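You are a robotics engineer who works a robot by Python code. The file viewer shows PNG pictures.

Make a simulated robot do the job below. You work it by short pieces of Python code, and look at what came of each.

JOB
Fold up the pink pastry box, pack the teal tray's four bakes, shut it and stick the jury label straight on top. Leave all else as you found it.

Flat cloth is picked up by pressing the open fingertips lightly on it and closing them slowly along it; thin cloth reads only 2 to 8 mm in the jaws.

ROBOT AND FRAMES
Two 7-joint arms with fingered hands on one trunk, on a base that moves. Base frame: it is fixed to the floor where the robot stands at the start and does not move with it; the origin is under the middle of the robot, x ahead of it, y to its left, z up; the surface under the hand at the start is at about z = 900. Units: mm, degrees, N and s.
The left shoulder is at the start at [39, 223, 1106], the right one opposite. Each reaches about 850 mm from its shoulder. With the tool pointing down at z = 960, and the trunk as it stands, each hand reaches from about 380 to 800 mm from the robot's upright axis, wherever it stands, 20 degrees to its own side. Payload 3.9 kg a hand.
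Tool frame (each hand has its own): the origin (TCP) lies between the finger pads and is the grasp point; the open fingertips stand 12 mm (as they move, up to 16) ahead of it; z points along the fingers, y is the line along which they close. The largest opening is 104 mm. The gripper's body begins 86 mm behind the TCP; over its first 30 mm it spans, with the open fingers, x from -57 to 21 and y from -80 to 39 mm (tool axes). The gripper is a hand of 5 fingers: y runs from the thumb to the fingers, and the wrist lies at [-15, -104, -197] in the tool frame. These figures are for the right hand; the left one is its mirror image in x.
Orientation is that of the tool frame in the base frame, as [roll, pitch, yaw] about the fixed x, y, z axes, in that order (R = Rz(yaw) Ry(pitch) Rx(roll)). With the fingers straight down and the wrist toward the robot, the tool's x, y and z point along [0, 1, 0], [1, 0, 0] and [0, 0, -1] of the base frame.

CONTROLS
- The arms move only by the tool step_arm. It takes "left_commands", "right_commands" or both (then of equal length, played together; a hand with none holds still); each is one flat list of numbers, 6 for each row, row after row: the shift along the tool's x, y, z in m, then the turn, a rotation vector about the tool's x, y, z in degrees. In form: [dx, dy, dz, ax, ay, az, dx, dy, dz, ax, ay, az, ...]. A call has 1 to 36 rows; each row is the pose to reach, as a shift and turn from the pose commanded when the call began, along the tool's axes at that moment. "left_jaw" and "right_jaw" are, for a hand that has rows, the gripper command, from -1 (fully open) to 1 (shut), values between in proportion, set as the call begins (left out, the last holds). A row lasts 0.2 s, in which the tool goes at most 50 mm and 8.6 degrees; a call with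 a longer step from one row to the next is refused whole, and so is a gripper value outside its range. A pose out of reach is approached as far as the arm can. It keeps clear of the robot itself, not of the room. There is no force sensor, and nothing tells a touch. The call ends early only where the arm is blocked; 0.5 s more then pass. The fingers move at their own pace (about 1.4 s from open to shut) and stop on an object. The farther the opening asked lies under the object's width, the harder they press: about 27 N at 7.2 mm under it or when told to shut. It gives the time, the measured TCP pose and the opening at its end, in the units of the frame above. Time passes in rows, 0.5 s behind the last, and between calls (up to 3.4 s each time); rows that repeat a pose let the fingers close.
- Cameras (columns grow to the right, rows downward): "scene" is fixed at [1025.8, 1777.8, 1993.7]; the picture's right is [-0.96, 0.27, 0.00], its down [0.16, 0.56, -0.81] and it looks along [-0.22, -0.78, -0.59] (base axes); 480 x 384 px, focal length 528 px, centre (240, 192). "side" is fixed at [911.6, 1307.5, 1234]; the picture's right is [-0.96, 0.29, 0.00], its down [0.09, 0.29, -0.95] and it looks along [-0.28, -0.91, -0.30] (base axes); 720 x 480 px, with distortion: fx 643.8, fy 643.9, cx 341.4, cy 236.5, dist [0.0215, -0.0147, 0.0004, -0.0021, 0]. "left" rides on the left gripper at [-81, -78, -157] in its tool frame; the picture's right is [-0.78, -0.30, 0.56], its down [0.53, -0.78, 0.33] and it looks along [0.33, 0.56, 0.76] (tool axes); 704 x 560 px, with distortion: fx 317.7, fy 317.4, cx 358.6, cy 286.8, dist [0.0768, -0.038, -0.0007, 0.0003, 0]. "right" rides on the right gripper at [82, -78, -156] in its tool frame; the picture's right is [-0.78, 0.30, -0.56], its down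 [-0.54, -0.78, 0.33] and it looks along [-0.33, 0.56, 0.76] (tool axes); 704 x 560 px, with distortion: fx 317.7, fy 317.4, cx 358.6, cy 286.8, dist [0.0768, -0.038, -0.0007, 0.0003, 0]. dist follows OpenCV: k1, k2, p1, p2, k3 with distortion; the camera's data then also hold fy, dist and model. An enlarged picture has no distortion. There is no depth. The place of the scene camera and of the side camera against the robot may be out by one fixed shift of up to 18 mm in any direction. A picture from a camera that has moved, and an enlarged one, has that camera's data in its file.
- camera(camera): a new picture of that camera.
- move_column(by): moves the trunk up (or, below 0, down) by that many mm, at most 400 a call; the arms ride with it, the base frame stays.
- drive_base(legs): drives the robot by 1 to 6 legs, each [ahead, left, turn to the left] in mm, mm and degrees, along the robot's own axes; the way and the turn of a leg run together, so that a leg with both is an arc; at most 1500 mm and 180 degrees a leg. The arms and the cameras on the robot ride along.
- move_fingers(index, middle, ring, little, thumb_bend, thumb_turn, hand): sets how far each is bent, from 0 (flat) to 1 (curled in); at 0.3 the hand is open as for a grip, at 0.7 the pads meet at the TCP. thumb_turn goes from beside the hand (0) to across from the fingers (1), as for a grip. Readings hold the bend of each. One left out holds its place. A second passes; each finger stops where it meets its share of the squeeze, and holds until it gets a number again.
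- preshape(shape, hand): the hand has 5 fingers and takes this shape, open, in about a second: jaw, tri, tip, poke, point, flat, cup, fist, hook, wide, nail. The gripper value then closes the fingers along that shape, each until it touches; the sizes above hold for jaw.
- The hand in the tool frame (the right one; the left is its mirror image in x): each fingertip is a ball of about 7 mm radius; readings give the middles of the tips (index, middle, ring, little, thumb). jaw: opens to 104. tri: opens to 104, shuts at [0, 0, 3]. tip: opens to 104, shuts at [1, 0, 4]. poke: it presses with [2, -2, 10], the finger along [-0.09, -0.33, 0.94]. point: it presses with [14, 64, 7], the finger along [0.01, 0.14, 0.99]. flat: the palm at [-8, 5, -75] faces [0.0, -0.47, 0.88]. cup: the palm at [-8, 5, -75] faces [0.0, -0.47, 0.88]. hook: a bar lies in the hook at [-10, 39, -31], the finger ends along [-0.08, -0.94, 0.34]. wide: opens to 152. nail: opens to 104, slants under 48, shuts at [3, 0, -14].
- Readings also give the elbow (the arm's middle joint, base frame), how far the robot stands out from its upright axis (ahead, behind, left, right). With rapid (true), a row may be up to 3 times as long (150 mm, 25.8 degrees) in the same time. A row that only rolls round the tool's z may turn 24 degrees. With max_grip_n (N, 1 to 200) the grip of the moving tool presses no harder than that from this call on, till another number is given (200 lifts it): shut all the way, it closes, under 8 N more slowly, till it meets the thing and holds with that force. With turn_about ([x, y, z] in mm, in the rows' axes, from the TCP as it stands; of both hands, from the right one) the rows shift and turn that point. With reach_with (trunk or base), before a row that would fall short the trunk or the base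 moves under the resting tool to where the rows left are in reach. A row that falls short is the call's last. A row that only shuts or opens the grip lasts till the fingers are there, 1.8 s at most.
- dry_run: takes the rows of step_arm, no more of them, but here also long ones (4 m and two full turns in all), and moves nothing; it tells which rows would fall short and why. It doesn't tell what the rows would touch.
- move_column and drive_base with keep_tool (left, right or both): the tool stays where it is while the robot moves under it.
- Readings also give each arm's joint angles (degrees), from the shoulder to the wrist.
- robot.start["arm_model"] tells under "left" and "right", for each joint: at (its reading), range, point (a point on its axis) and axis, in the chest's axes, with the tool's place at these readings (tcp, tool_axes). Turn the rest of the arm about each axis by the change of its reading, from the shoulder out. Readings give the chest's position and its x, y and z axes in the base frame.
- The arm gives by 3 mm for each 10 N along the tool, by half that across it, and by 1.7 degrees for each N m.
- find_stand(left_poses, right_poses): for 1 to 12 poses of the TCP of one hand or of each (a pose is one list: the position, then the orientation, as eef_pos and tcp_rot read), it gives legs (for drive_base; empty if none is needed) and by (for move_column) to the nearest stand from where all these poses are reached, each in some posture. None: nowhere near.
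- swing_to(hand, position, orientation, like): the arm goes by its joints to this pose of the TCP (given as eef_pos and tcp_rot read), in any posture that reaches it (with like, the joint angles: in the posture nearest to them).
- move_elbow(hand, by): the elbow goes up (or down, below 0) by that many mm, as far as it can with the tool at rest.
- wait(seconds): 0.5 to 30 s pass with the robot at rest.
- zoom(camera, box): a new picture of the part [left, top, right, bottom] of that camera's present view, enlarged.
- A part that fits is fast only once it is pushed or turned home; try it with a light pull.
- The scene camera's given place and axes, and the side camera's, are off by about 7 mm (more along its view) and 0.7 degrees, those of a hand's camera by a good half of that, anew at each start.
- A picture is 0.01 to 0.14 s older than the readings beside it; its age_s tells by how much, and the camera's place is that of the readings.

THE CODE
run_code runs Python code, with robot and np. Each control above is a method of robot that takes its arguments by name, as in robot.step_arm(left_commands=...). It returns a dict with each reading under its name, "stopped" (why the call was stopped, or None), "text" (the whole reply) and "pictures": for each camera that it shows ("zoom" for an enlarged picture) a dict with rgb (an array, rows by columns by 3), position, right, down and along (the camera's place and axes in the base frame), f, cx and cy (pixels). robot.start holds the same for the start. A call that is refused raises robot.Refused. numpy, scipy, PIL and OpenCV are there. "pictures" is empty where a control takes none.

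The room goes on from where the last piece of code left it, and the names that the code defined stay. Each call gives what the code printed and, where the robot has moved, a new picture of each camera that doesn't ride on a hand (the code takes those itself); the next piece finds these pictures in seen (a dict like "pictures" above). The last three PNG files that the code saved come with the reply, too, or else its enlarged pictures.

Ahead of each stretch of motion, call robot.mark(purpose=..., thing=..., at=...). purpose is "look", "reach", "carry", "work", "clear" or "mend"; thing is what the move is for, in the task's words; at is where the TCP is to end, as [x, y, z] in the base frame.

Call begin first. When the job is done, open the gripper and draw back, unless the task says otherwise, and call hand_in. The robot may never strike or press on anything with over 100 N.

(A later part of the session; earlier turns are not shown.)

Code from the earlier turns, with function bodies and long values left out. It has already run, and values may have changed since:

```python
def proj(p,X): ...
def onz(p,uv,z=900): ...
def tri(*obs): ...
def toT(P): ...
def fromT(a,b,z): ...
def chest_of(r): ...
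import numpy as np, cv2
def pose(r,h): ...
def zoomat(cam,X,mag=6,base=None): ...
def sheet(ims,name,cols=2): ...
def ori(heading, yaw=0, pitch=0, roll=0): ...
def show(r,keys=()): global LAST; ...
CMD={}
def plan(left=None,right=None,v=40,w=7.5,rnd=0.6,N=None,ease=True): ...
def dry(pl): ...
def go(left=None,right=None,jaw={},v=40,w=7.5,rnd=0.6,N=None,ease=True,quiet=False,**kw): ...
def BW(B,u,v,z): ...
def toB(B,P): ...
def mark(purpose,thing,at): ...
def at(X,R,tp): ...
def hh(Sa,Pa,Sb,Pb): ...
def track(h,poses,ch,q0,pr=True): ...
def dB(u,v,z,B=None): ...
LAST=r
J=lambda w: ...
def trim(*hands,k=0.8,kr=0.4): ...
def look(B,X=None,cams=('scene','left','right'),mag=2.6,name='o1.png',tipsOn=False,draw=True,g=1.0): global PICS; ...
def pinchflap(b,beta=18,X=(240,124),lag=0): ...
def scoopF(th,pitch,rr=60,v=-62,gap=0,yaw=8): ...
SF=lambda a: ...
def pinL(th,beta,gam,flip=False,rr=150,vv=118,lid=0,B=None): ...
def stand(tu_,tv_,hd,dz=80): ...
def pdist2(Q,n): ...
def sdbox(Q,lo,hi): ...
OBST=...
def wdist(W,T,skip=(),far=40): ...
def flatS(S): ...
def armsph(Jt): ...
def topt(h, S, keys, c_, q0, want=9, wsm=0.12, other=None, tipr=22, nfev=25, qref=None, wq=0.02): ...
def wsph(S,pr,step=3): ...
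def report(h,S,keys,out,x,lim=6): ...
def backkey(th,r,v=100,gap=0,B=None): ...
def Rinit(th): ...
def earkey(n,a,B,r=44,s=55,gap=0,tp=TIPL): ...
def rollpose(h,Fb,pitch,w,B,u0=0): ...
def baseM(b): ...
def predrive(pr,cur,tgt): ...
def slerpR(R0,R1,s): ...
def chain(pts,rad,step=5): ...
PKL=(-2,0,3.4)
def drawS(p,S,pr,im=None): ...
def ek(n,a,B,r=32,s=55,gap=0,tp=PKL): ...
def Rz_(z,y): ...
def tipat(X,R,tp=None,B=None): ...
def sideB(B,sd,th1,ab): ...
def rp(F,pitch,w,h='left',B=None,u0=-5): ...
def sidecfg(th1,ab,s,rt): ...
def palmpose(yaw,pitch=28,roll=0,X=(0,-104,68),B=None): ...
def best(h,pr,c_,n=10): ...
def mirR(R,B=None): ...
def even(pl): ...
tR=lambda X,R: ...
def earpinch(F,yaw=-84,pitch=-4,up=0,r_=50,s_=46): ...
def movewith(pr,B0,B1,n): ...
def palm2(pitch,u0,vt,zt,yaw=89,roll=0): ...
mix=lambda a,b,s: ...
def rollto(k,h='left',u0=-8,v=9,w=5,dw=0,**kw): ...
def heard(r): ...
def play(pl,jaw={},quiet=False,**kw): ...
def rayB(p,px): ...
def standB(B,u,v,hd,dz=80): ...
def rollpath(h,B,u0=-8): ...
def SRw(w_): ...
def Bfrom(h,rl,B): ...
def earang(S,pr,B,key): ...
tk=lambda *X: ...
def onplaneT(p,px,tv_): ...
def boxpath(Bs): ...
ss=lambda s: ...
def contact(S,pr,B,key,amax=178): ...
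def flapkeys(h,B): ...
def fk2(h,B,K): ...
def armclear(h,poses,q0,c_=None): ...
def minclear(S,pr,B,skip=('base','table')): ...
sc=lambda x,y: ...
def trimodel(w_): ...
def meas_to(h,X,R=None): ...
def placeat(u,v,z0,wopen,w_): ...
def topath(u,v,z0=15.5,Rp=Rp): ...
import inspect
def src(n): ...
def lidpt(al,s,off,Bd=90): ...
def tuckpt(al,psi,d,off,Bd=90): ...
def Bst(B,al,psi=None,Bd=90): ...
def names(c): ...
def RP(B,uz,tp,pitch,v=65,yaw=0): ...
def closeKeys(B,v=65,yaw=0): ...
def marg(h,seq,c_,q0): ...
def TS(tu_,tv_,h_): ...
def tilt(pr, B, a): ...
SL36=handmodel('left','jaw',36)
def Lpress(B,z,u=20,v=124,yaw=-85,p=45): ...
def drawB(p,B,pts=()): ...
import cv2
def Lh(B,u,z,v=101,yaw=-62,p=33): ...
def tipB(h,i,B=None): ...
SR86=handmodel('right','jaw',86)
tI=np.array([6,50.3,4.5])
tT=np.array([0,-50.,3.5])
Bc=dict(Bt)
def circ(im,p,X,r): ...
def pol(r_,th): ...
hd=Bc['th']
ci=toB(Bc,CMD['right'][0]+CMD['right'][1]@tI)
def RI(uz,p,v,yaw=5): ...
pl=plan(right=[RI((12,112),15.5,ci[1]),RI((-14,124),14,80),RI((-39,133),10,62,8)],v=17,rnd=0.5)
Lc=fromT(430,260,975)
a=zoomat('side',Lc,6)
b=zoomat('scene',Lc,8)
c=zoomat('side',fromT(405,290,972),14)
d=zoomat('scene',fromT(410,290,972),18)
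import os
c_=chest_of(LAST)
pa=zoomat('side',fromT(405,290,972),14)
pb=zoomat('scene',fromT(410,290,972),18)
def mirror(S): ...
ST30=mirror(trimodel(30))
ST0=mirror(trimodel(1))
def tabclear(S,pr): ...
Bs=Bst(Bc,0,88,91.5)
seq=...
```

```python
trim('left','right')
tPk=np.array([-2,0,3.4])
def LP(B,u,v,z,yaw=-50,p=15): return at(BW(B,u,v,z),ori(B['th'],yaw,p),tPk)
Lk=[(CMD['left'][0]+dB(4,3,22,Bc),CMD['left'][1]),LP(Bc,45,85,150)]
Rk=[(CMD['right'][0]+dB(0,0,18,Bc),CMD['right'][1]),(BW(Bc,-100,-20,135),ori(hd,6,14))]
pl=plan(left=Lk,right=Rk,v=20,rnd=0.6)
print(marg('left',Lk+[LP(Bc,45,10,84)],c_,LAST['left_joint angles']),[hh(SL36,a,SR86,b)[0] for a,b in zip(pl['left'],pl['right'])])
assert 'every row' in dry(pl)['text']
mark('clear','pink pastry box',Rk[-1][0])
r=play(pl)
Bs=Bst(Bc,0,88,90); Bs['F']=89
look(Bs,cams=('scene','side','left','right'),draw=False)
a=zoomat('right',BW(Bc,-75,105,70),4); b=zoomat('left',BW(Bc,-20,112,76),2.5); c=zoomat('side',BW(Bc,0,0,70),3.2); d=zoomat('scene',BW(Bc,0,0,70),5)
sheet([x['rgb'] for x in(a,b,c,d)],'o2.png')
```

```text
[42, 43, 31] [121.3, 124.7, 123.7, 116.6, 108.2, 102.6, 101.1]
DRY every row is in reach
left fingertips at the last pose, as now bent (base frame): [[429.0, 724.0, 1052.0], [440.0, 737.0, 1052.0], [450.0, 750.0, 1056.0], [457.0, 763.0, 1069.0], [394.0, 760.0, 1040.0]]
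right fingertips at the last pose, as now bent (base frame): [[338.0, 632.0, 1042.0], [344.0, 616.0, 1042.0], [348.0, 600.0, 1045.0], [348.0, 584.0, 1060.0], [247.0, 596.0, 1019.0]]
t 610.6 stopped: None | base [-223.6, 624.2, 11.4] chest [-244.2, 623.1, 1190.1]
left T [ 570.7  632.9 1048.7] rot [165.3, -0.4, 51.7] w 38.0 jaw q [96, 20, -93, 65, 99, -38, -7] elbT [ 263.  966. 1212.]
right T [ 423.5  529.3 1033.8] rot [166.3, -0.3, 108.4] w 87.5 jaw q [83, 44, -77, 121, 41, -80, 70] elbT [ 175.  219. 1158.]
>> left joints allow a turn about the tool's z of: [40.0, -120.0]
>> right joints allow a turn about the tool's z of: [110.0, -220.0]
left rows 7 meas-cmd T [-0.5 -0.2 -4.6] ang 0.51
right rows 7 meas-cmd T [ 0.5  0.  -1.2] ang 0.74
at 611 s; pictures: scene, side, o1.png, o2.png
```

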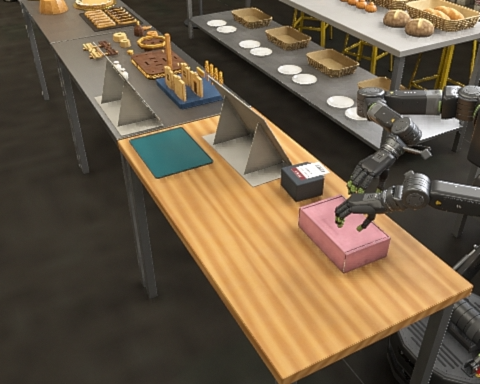

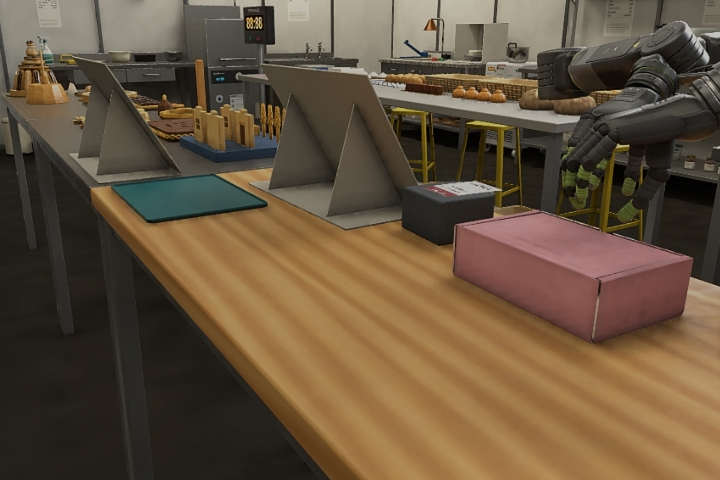

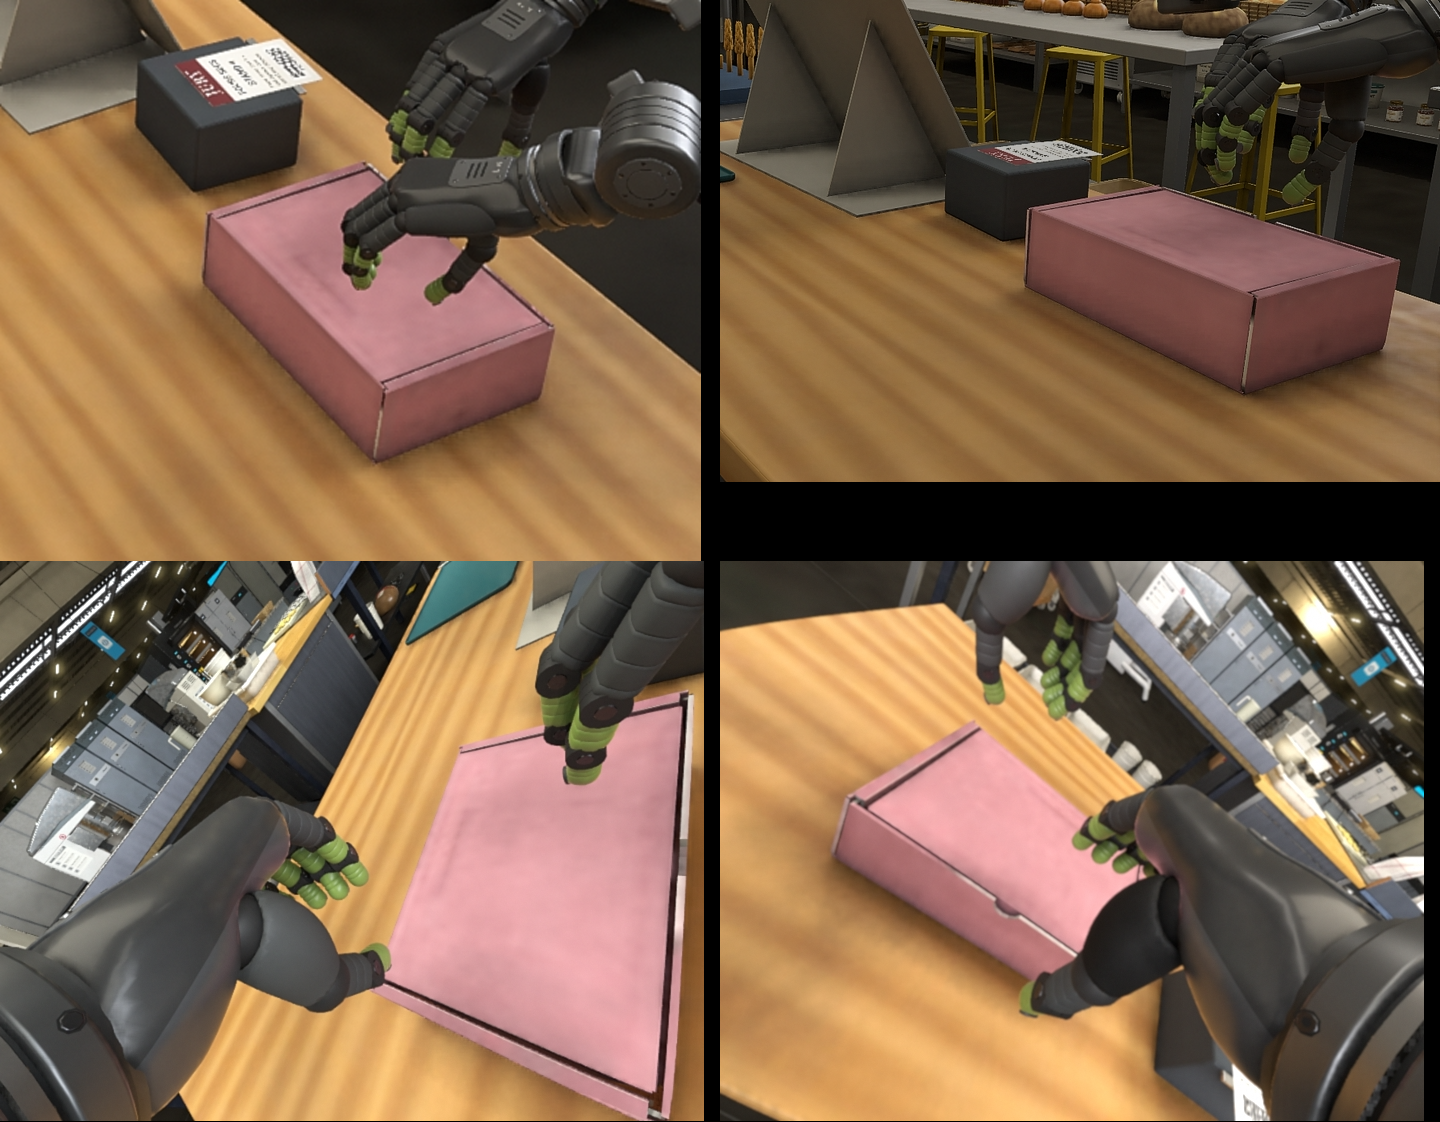

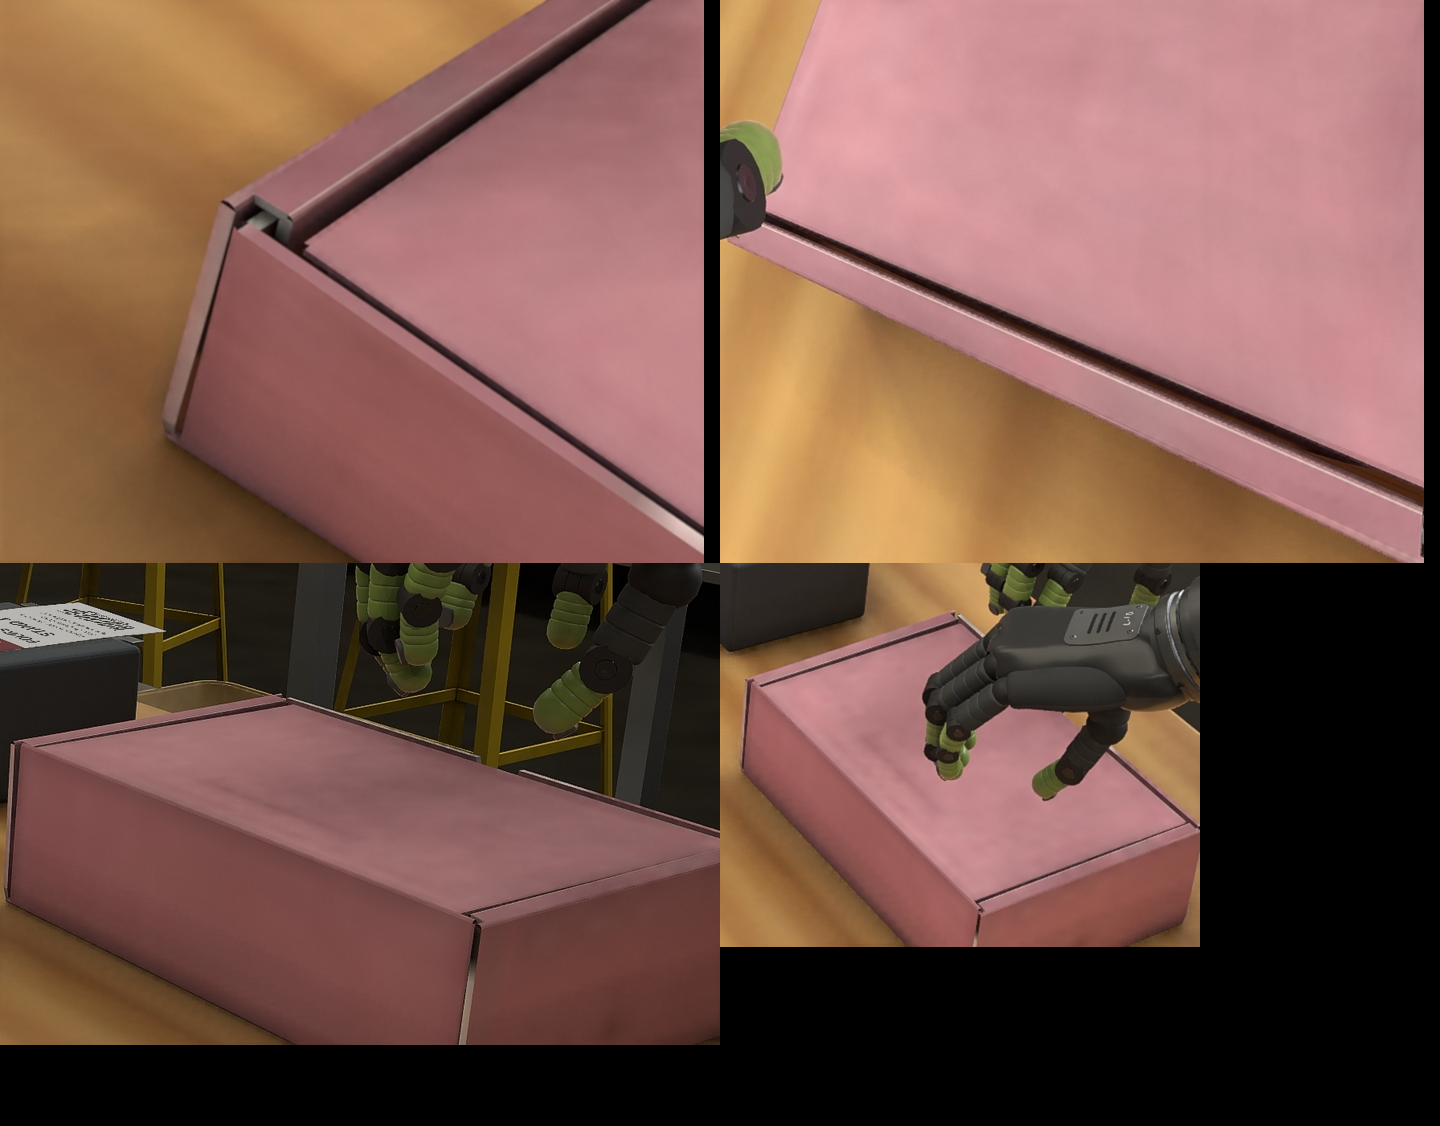

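```python
ax=np.array([np.cos(np.radians(-4.8)),np.sin(np.radians(-4.8))]); E=np.array([392.2,265.2])
def LG(d,z=976.3,p=78,lat=0): q=E+ax*d+lat*np.array([-ax[1],ax[0]]); return (fromT(q[0],q[1],z),ori(8.2,0,p))
Rk=[(fromT(425,400,1050),ori(11,0,42)),(fromT(378,290,1003),ori(8.5,0,70)),LG(-30,979,78)]
pl=plan(right=Rk,v=36,w=7.5,rnd=0.6)
print(marg('right',pl['right'],chest_of(LAST),LAST['right_joint angles']))
print([minclear(ST30,p,Bs,skip=())[1] for p in pl['right']], armclear('right',pl['right'],LAST['right_joint angles']))
d=dry(pl); assert 'every row' in d['text']
mark('reach','jury label',LG(8)[0])
r=robot.preshape(shape='tri',hand='right'); show(r)
r=play(pl,jaw={'right':J(30)})
print(LAST['right_fingertips'])
a=robot.camera(camera='right')['pictures']['right']; b=zoomat('right',LG(10)[0],3); c=zoomat('side',LG(-10)[0],6); d=zoomat('scene',LG(-10)[0],8)
sheet([x['rgb'] for x in(a,b,c,d)],'o1.png')
```

```text
[21, 17, 14, 11, 10, 10, 12, 16, 21, 28, 29]
[30, 30, 30, 30, 30, 30, 30, 30, 30, 30, 30] [[187, 209, 795], [200, 213, 795], [217, 209, 801], [226, 200, 811], [234, 186, 826], [240, 175, 844], [239, 170, 860], [234, 173, 866], [230, 180, 863], [228, 188, 858], [228, 190, 855]]
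DRY every row is in reach
right fingertips at the last pose, as now bent (base frame): [[307.0, 350.0, 1026.0], [310.0, 334.0, 1026.0], [310.0, 316.0, 1026.0], [296.0, 299.0, 1029.0], [286.0, 341.0, 927.0]]
t 611.5 stopped: None | base [-223.6, 624.2, 11.4] chest [-244.2, 622.9, 1190.1]
left T [ 570.7  632.7 1048.7] rot [165.3, -0.4, 51.7] w 38.0 jaw q [96, 20, -93, 65, 99, -38, -7] elbT [ 263.  966. 1212.]
right T [ 423.4  529.2 1033.7] rot [166.3, -0.3, 108.4] w 99.1 tri q [83, 44, -77, 121, 41, -80, 70] elbT [ 175.  219. 1158.]
t 614.3 stopped: None | base [-223.6, 624.2, 11.4] chest [-245.0, 621.3, 1186.0]
left T [ 570.4  632.5 1048.7] rot [165.3, -0.4, 51.7] w 38.0 jaw q [96, 20, -93, 65, 99, -39, -7] elbT [ 264.  966. 1210.]
right T [363.9 266.6 977.8] rot [102.2, -0.2, 98.6] w 28.7 tri q [38, 78, -87, 113, -80, -79, 143] elbT [ -23.  116. 1119.]
>> right joints allow a turn about the tool's z of: [200.0, -110.0]
right rows 11 meas-cmd T [ 1.6 -1.1 -1.2] ang 0.49
[[9.8, 22.2, 3.4], [-8.7, 22.2, 3.9], [-25.2, -7.0, -55.1], [-35.5, -8.0, -62.0], [0.8, -22.8, 3.3]]
at 614 s; pictures: scene, side, o1.png
```

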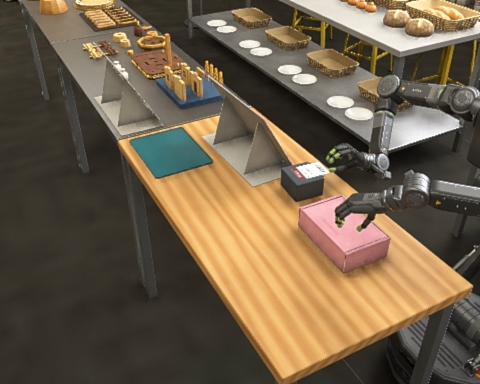

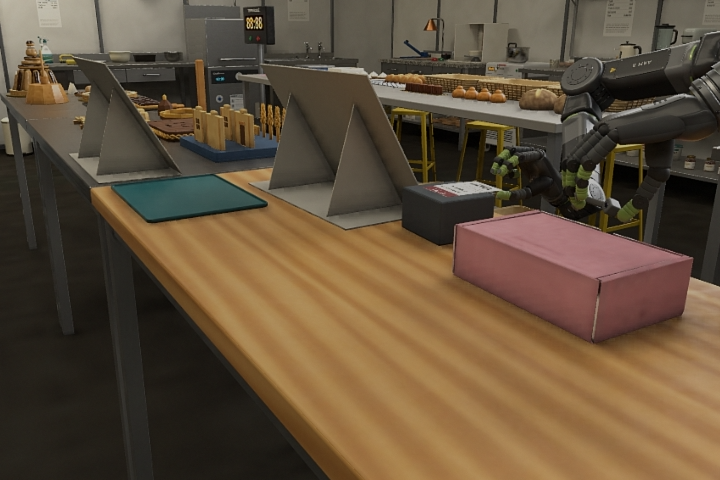

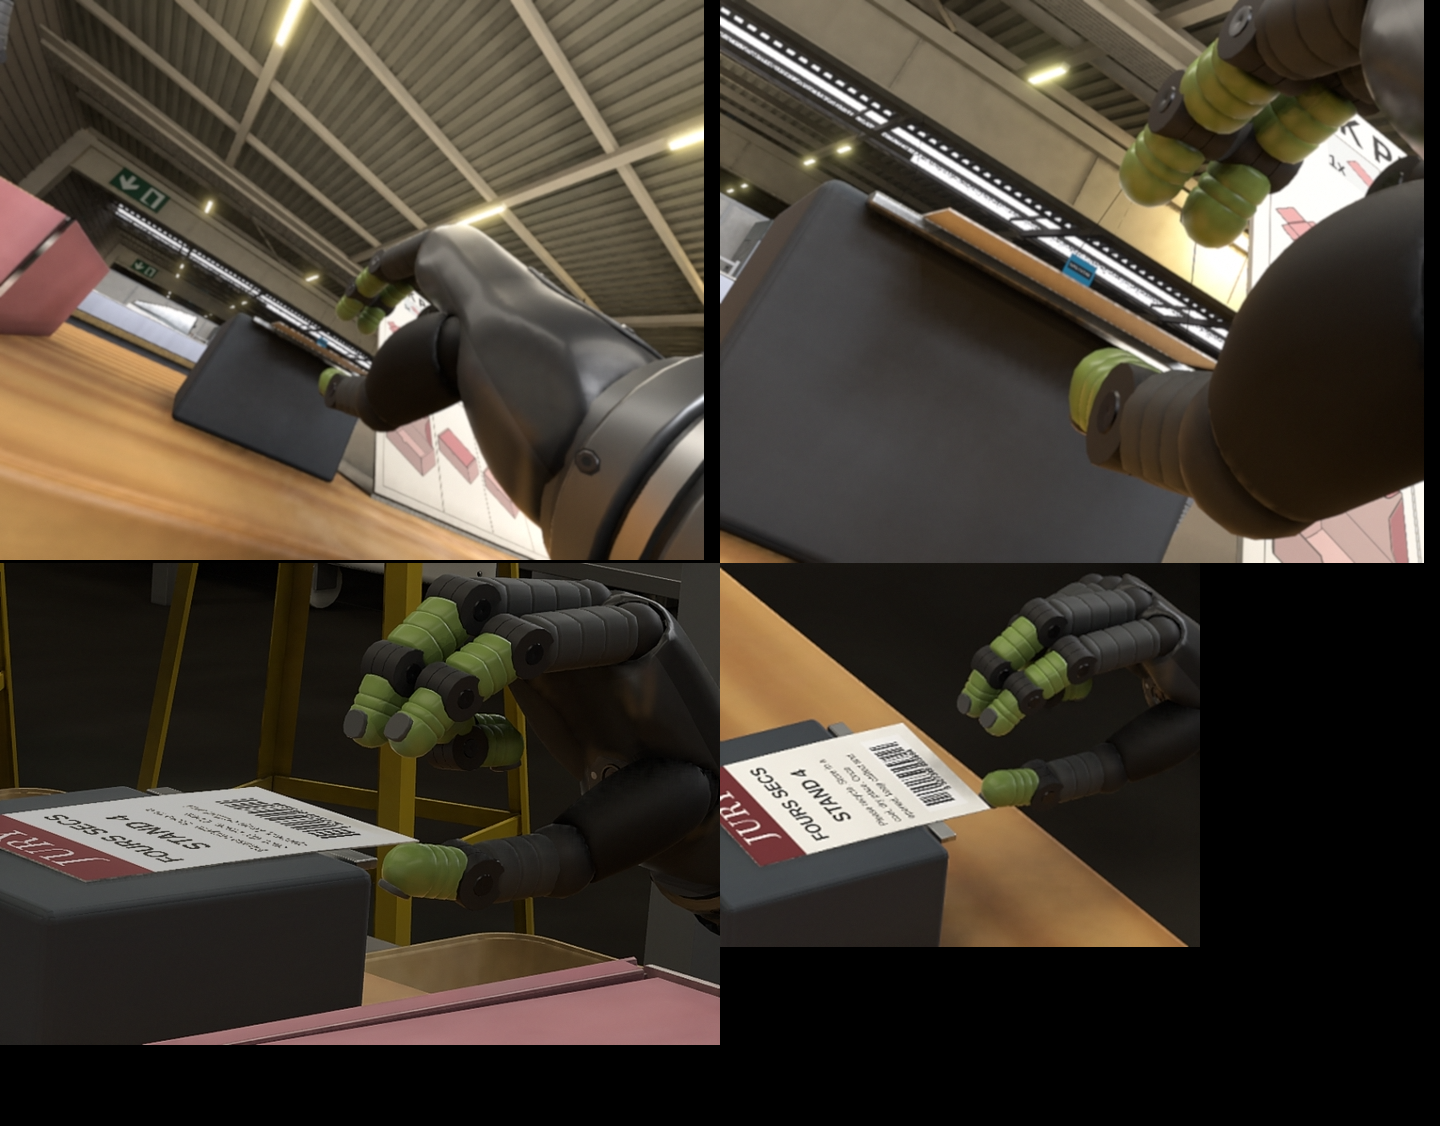

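```python
LC=[fromT(395.4,302.7,976.3),fromT(508.2,293.2,976.3),fromT(501.9,217.9,976.3),fromT(388.9,227.8,976.3)]
def drawL(p,C,pts=()):
    im=np.ascontiguousarray(p['rgb']).copy(); uv=np.array([np.ravel(proj(p,x)) for x in C])
    cv2.polylines(im,[np.int32(uv*8)],True,(0,255,0),1,cv2.LINE_AA,3)
    for x in pts: circ(im,p,x,7.6)
    return im
P,R=pose(LAST,'right'); tp=[P+R@np.array(LAST['right_fingertips'][i]) for i in(0,1,4)]
sheet([drawL(x,LC,tp) for x in(b,c,d)],'o1.png')
```

```text
at 614 s; pictures: o1.png
```

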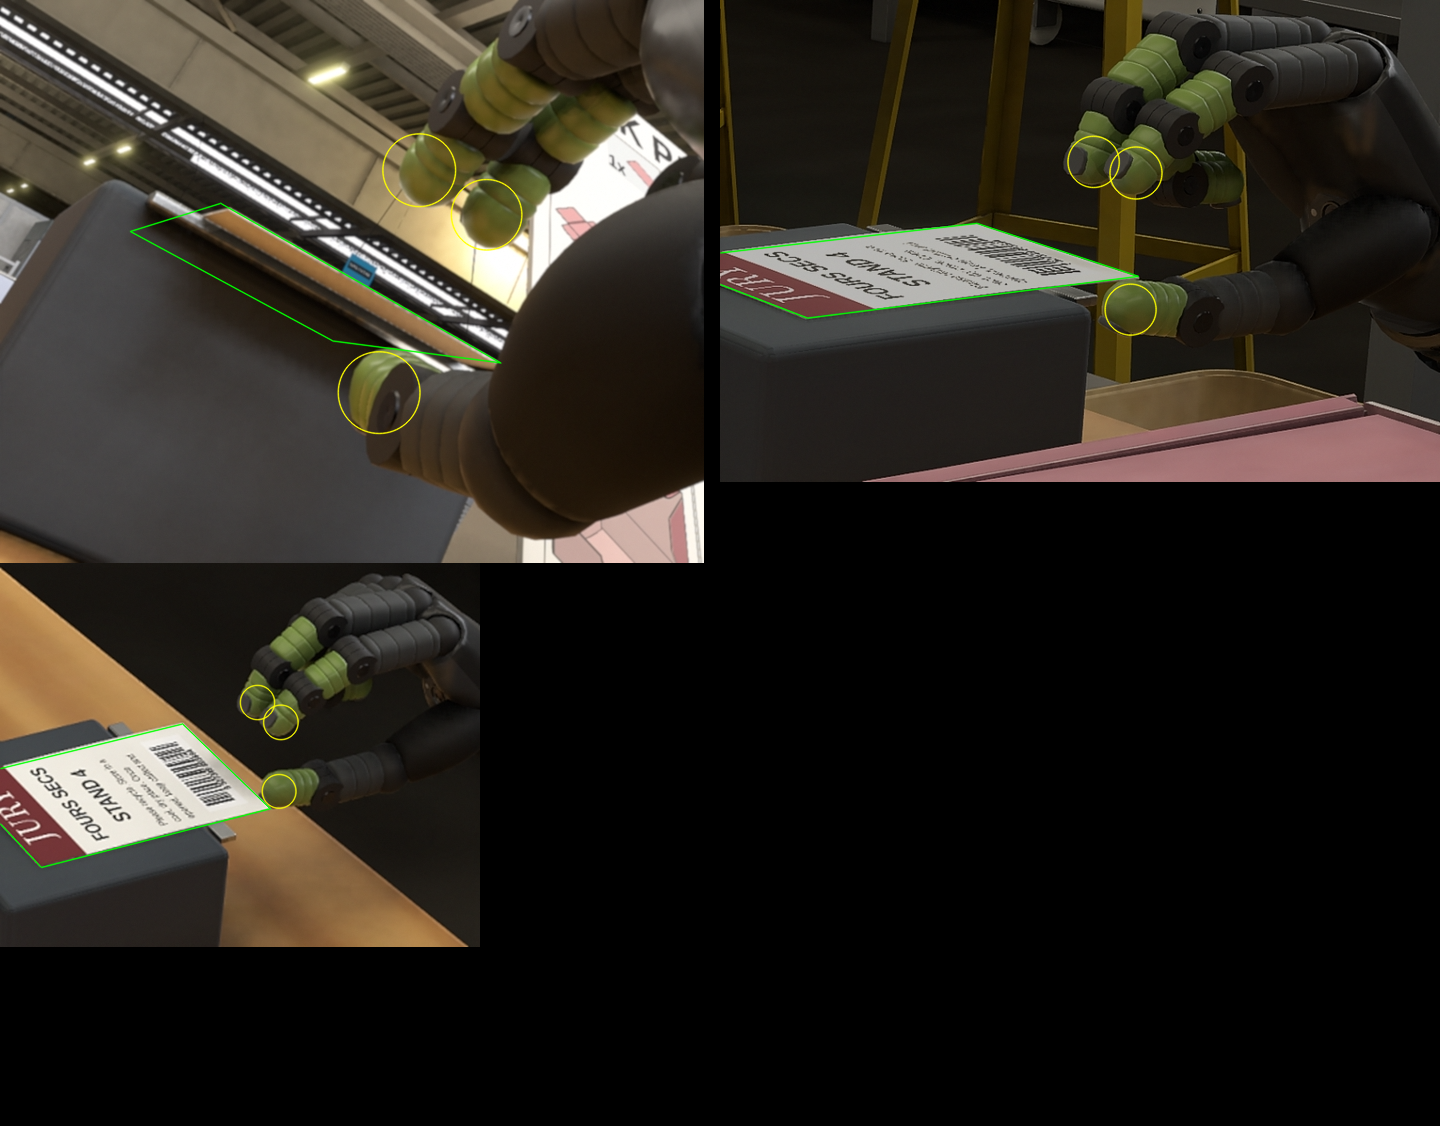

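```python
g=LG(9,977.5,78,lat=0.5)
r=go(right=[g],v=14)
print(toT(pose(LAST,'right')[0]),toT(LG(8.5)[0]))
b=zoomat('right',LG(10)[0],3); c=zoomat('side',LG(0)[0],8); d=zoomat('scene',LG(0)[0],12)
P,R=pose(LAST,'right'); tp=[P+R@np.array(LAST['right_fingertips'][i]) for i in(0,1,4)]
sheet([drawL(x,LC,tp) for x in(b,c,d)],'o1.png')
```

```text
t 615.5 stopped: None | base [-223.6, 624.2, 11.4] chest [-244.7, 621.2, 1186.1]
left T [ 569.3  632.  1048.1] rot [165.3, -0.4, 51.7] w 38.0 jaw q [96, 20, -93, 65, 99, -39, -7] elbT [ 264.  966. 1210.]
right T [403.  263.  975.4] rot [102.2, -0.1, 98.6] w 28.7 tri q [44, 74, -88, 107, -78, -75, 144] elbT [  -4.  124. 1108.]
>> right joints allow a turn about the tool's z of: [210.0, -100.0]
right rows 5 meas-cmd T [ 1.8 -2.  -2.1] ang 0.46
[403.  263.  975.4] [400.7 264.5 976.3]
at 616 s; pictures: scene, side, o1.png
```

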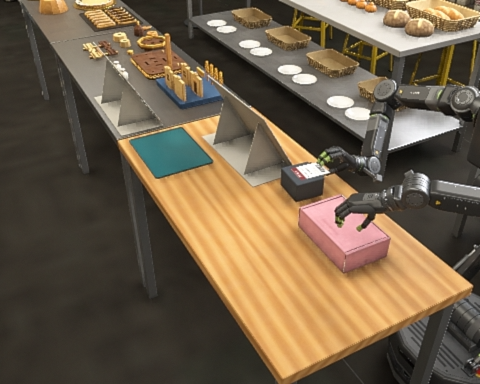

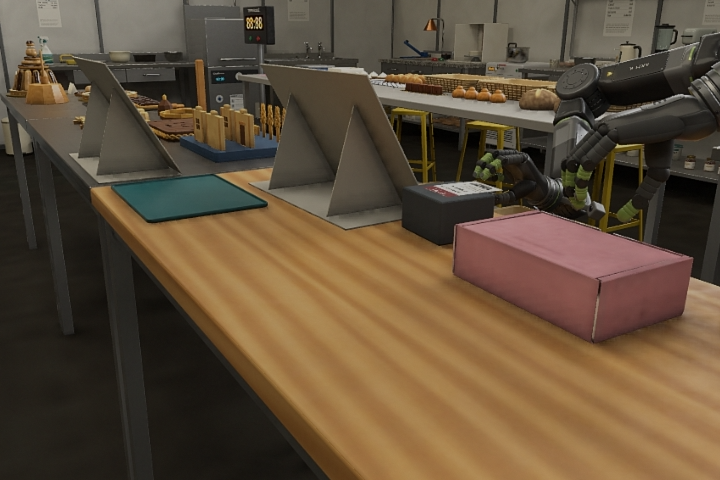

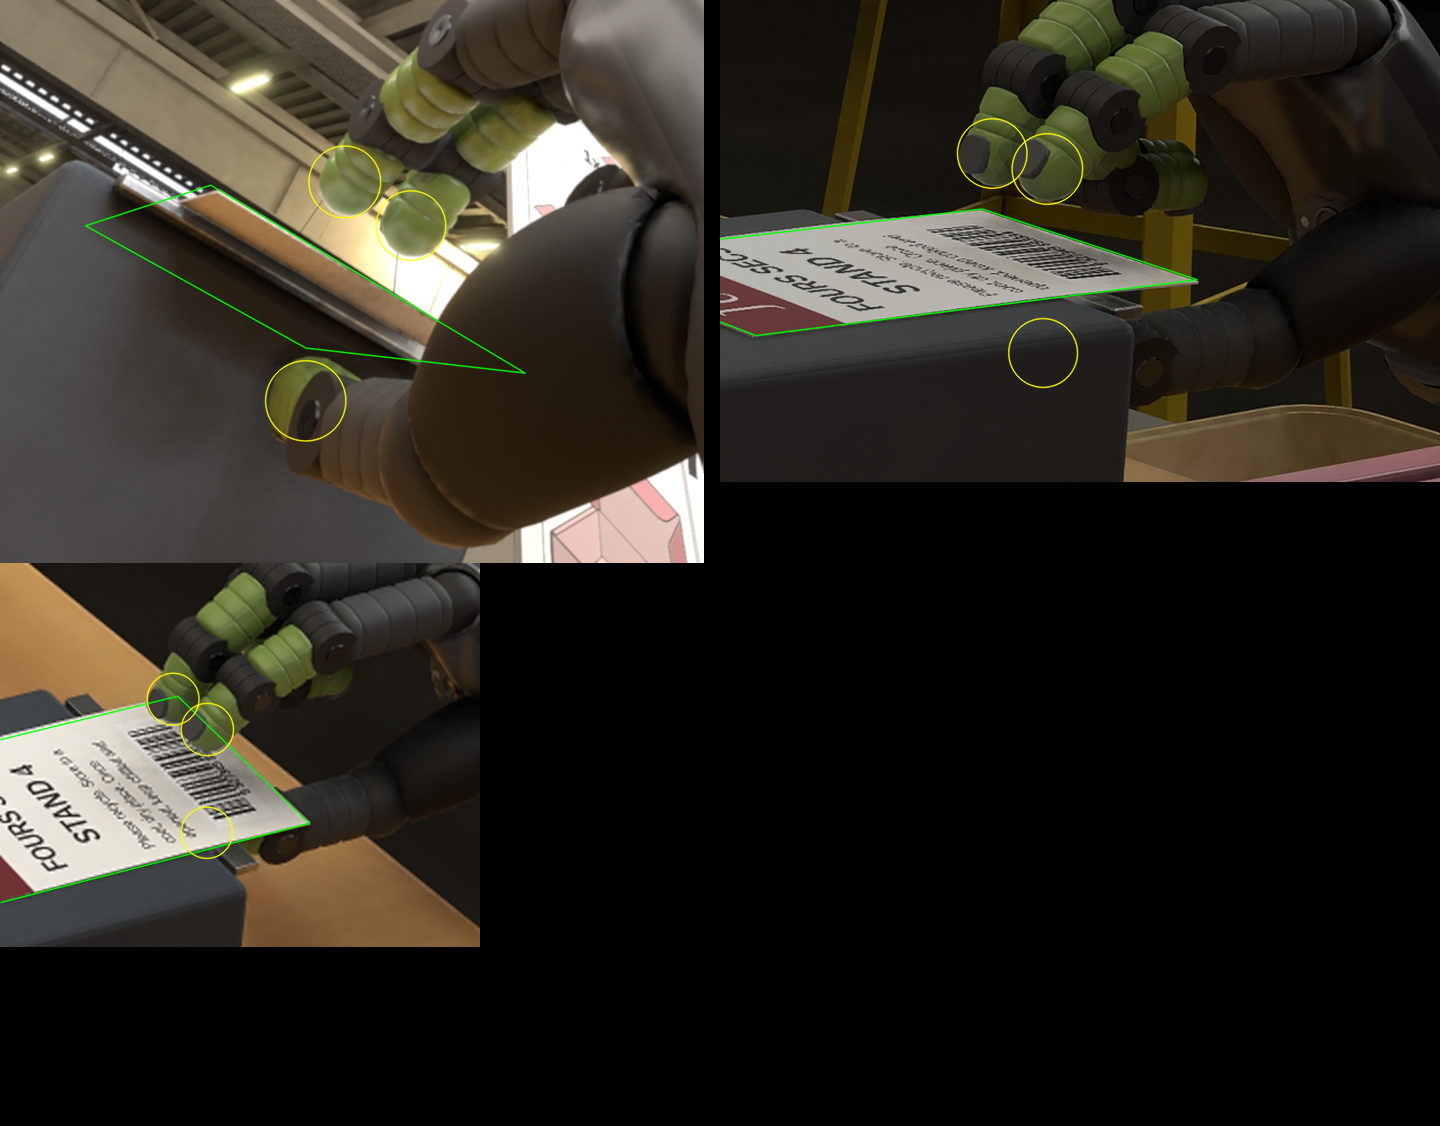

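```python
g=(CMD['right'][0]+(LG(8,976.6)[0]-pose(LAST,'right')[0])*np.array([1,0.5,1]),CMD['right'][1])
r=play({'right':[g,g]},jaw={'right':1},max_grip_n=10)
r=LAST; print(toT(pose(LAST,'right')[0]),LAST['right_fingertips'])
b=zoomat('right',LG(10)[0],3); c=zoomat('side',LG(25)[0],6); d=zoomat('scene',LG(25)[0],9)
P,R=pose(LAST,'right'); tp=[P+R@np.array(LAST['right_fingertips'][i]) for i in(0,1,4)]
sheet([drawL(x,LC,tp) for x in(b,c,d)],'o1.png')
```

```text
t 616.4 stopped: None | base [-223.6, 624.2, 11.4] chest [-244.8, 621.2, 1186.1]
left T [ 569.3  632.2 1048.2] rot [165.3, -0.4, 51.7] w 38.0 jaw q [96, 20, -93, 65, 99, -39, -7] elbT [ 264.  966. 1210.]
right T [399.8 264.7 977.6] rot [102.3, -0.1, 98.6] w 4.1 tri q [44, 75, -88, 108, -78, -75, 144] elbT [  -3.  124. 1106.]
>> right joints allow a turn about the tool's z of: [210.0, -100.0]
right rows 2 meas-cmd T [ 1.5 -1.4 -1.1] ang 0.51
[399.8 264.7 977.6] [[8.3, 10.0, 5.3], [-9.1, 9.1, 3.5], [-25.2, -7.0, -55.1], [-35.5, -8.0, -62.0], [-0.3, -11.1, 2.9]]
at 616 s; pictures: scene, side, o1.png
```

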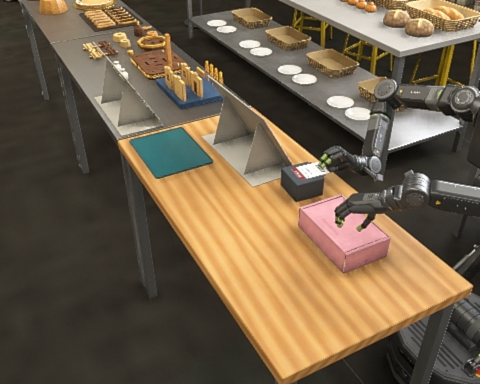

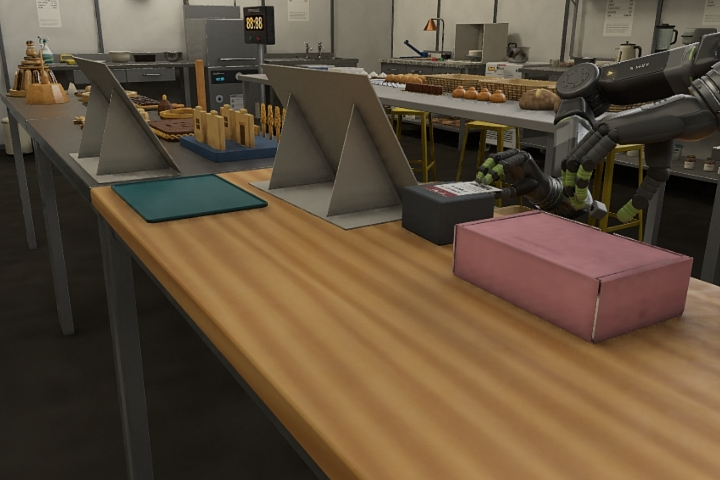

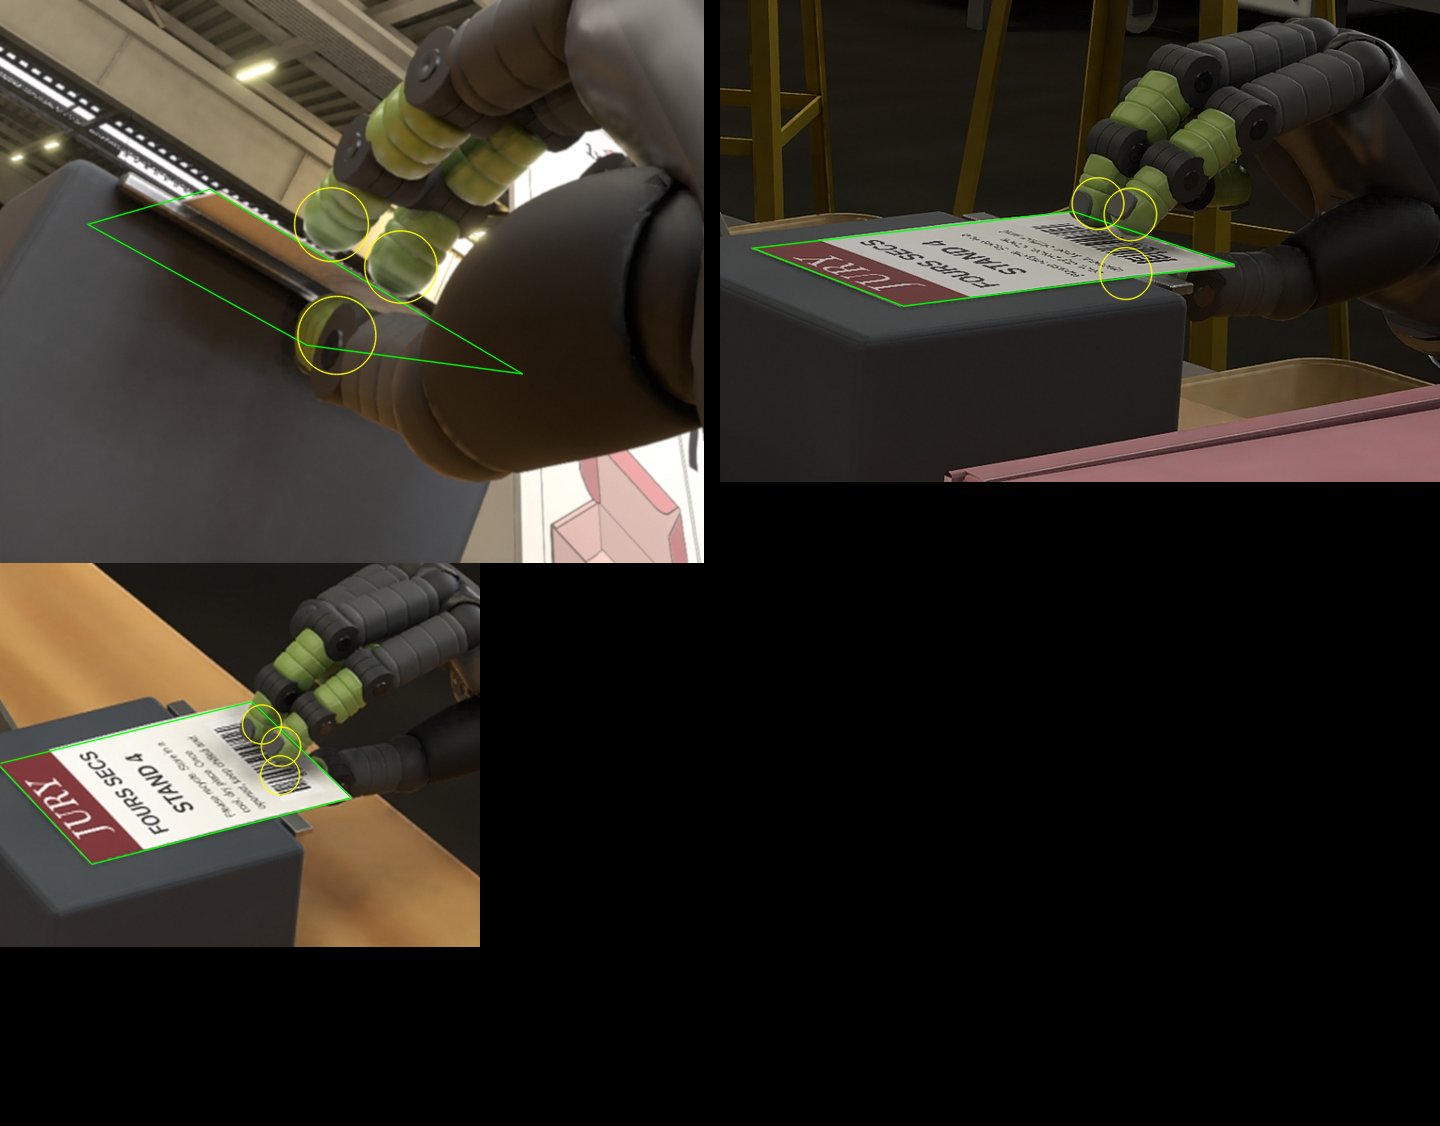

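```python
q=robot.camera(camera='right'); print({k:v for k,v in q.items() if k.startswith('right') or k=='t'}, q['text'][:300])
b=zoomat('right',LG(8)[0],5); c=zoomat('side',LG(8)[0],14); d=zoomat('left',LG(8)[0],6)
sheet([np.clip(x['rgb']*1.5,0,255).astype(np.uint8) for x in(b,c,d)],'o1.png')
```

```text
{} taken
at 616 s; pictures: o1.png
```

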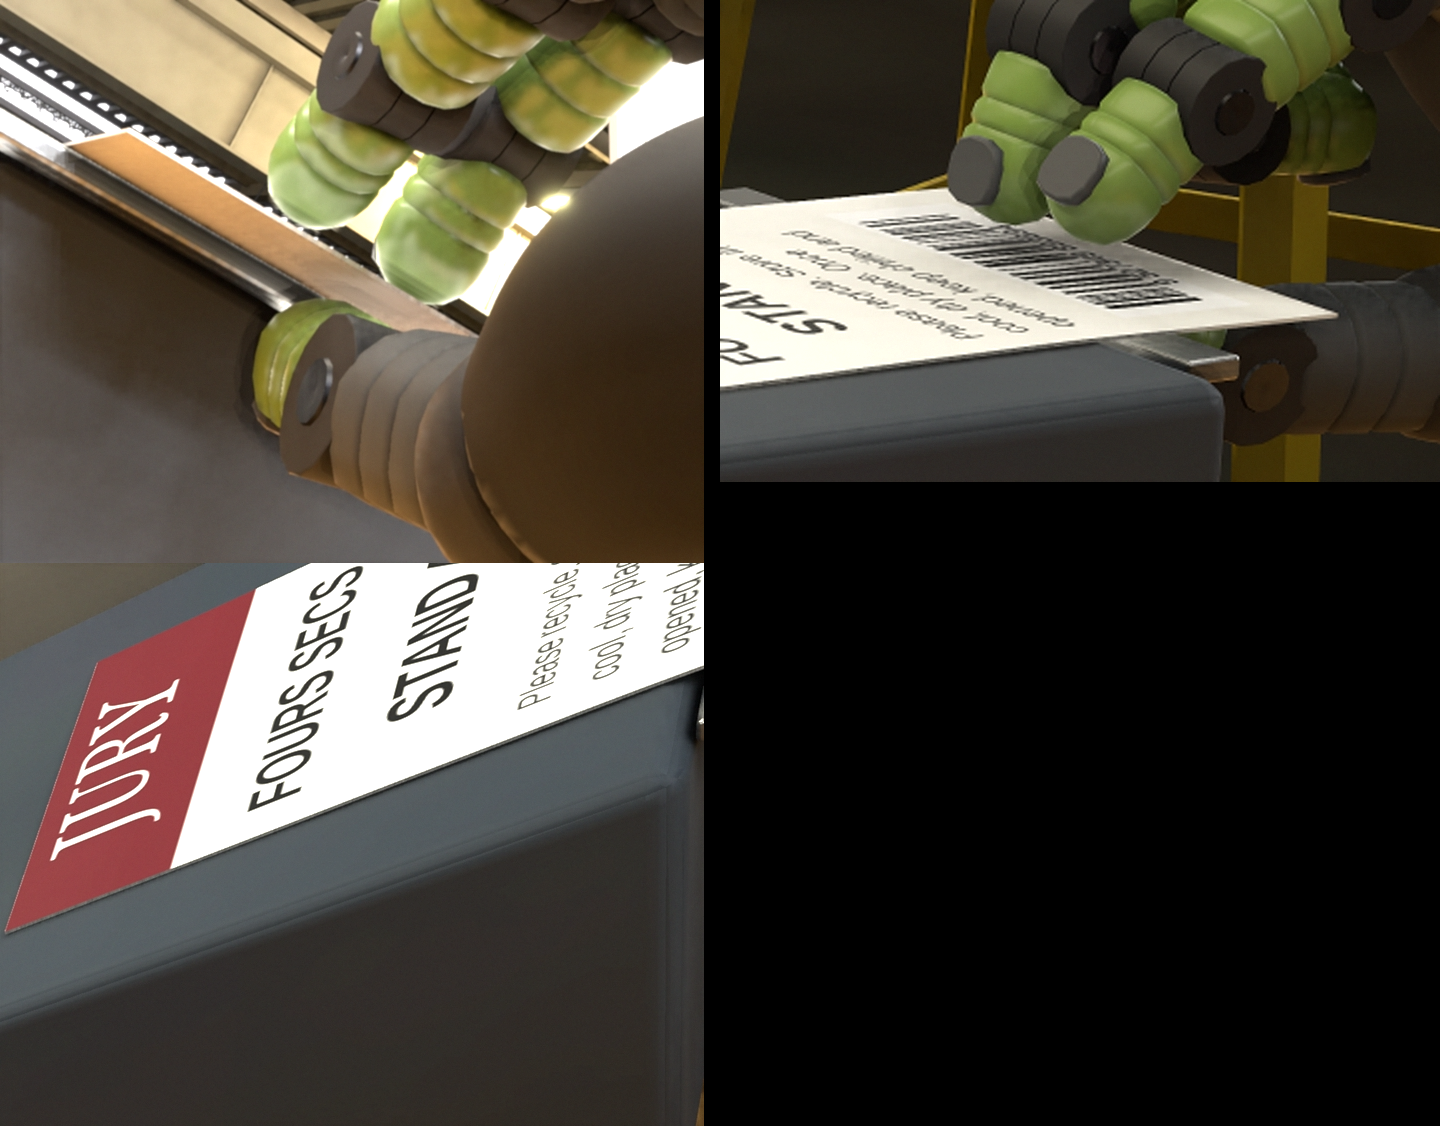

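```python
r=robot.wait(seconds=0.6); show(r); print(LAST['right_fingertips'],LAST['right_bend'])
b=zoomat('right',LG(8)[0],5); c=zoomat('side',LG(8)[0],14); d=zoomat('side',LG(50)[0],7)
sheet([np.clip(x['rgb']*1.5,0,255).astype(np.uint8) for x in(b,c,d)],'o1.png')
```

```text
t 617.0 stopped: None | base [-223.6, 624.2, 11.4] chest [-244.8, 621.2, 1186.1]
left T [ 569.4  632.1 1048.1] rot [165.3, -0.4, 51.7] w 38.0 jaw q [96, 20, -93, 65, 99, -39, -7] elbT [ 264.  966. 1210.]
right T [399.9 264.6 977.8] rot [102.2, -0.1, 98.5] w 0.2 tri q [44, 75, -88, 108, -78, -76, 144] elbT [  -3.  124. 1106.]
[[9.5, 4.3, 4.7], [-8.8, 4.9, 4.5], [-24.8, -7.4, -57.2], [-36.9, -8.6, -63.3], [0.5, -7.8, 3.0]] [0.7, 0.7, 0.96, 0.97, 0.7, 1.0]
at 617 s; pictures: scene, side, o1.png
```

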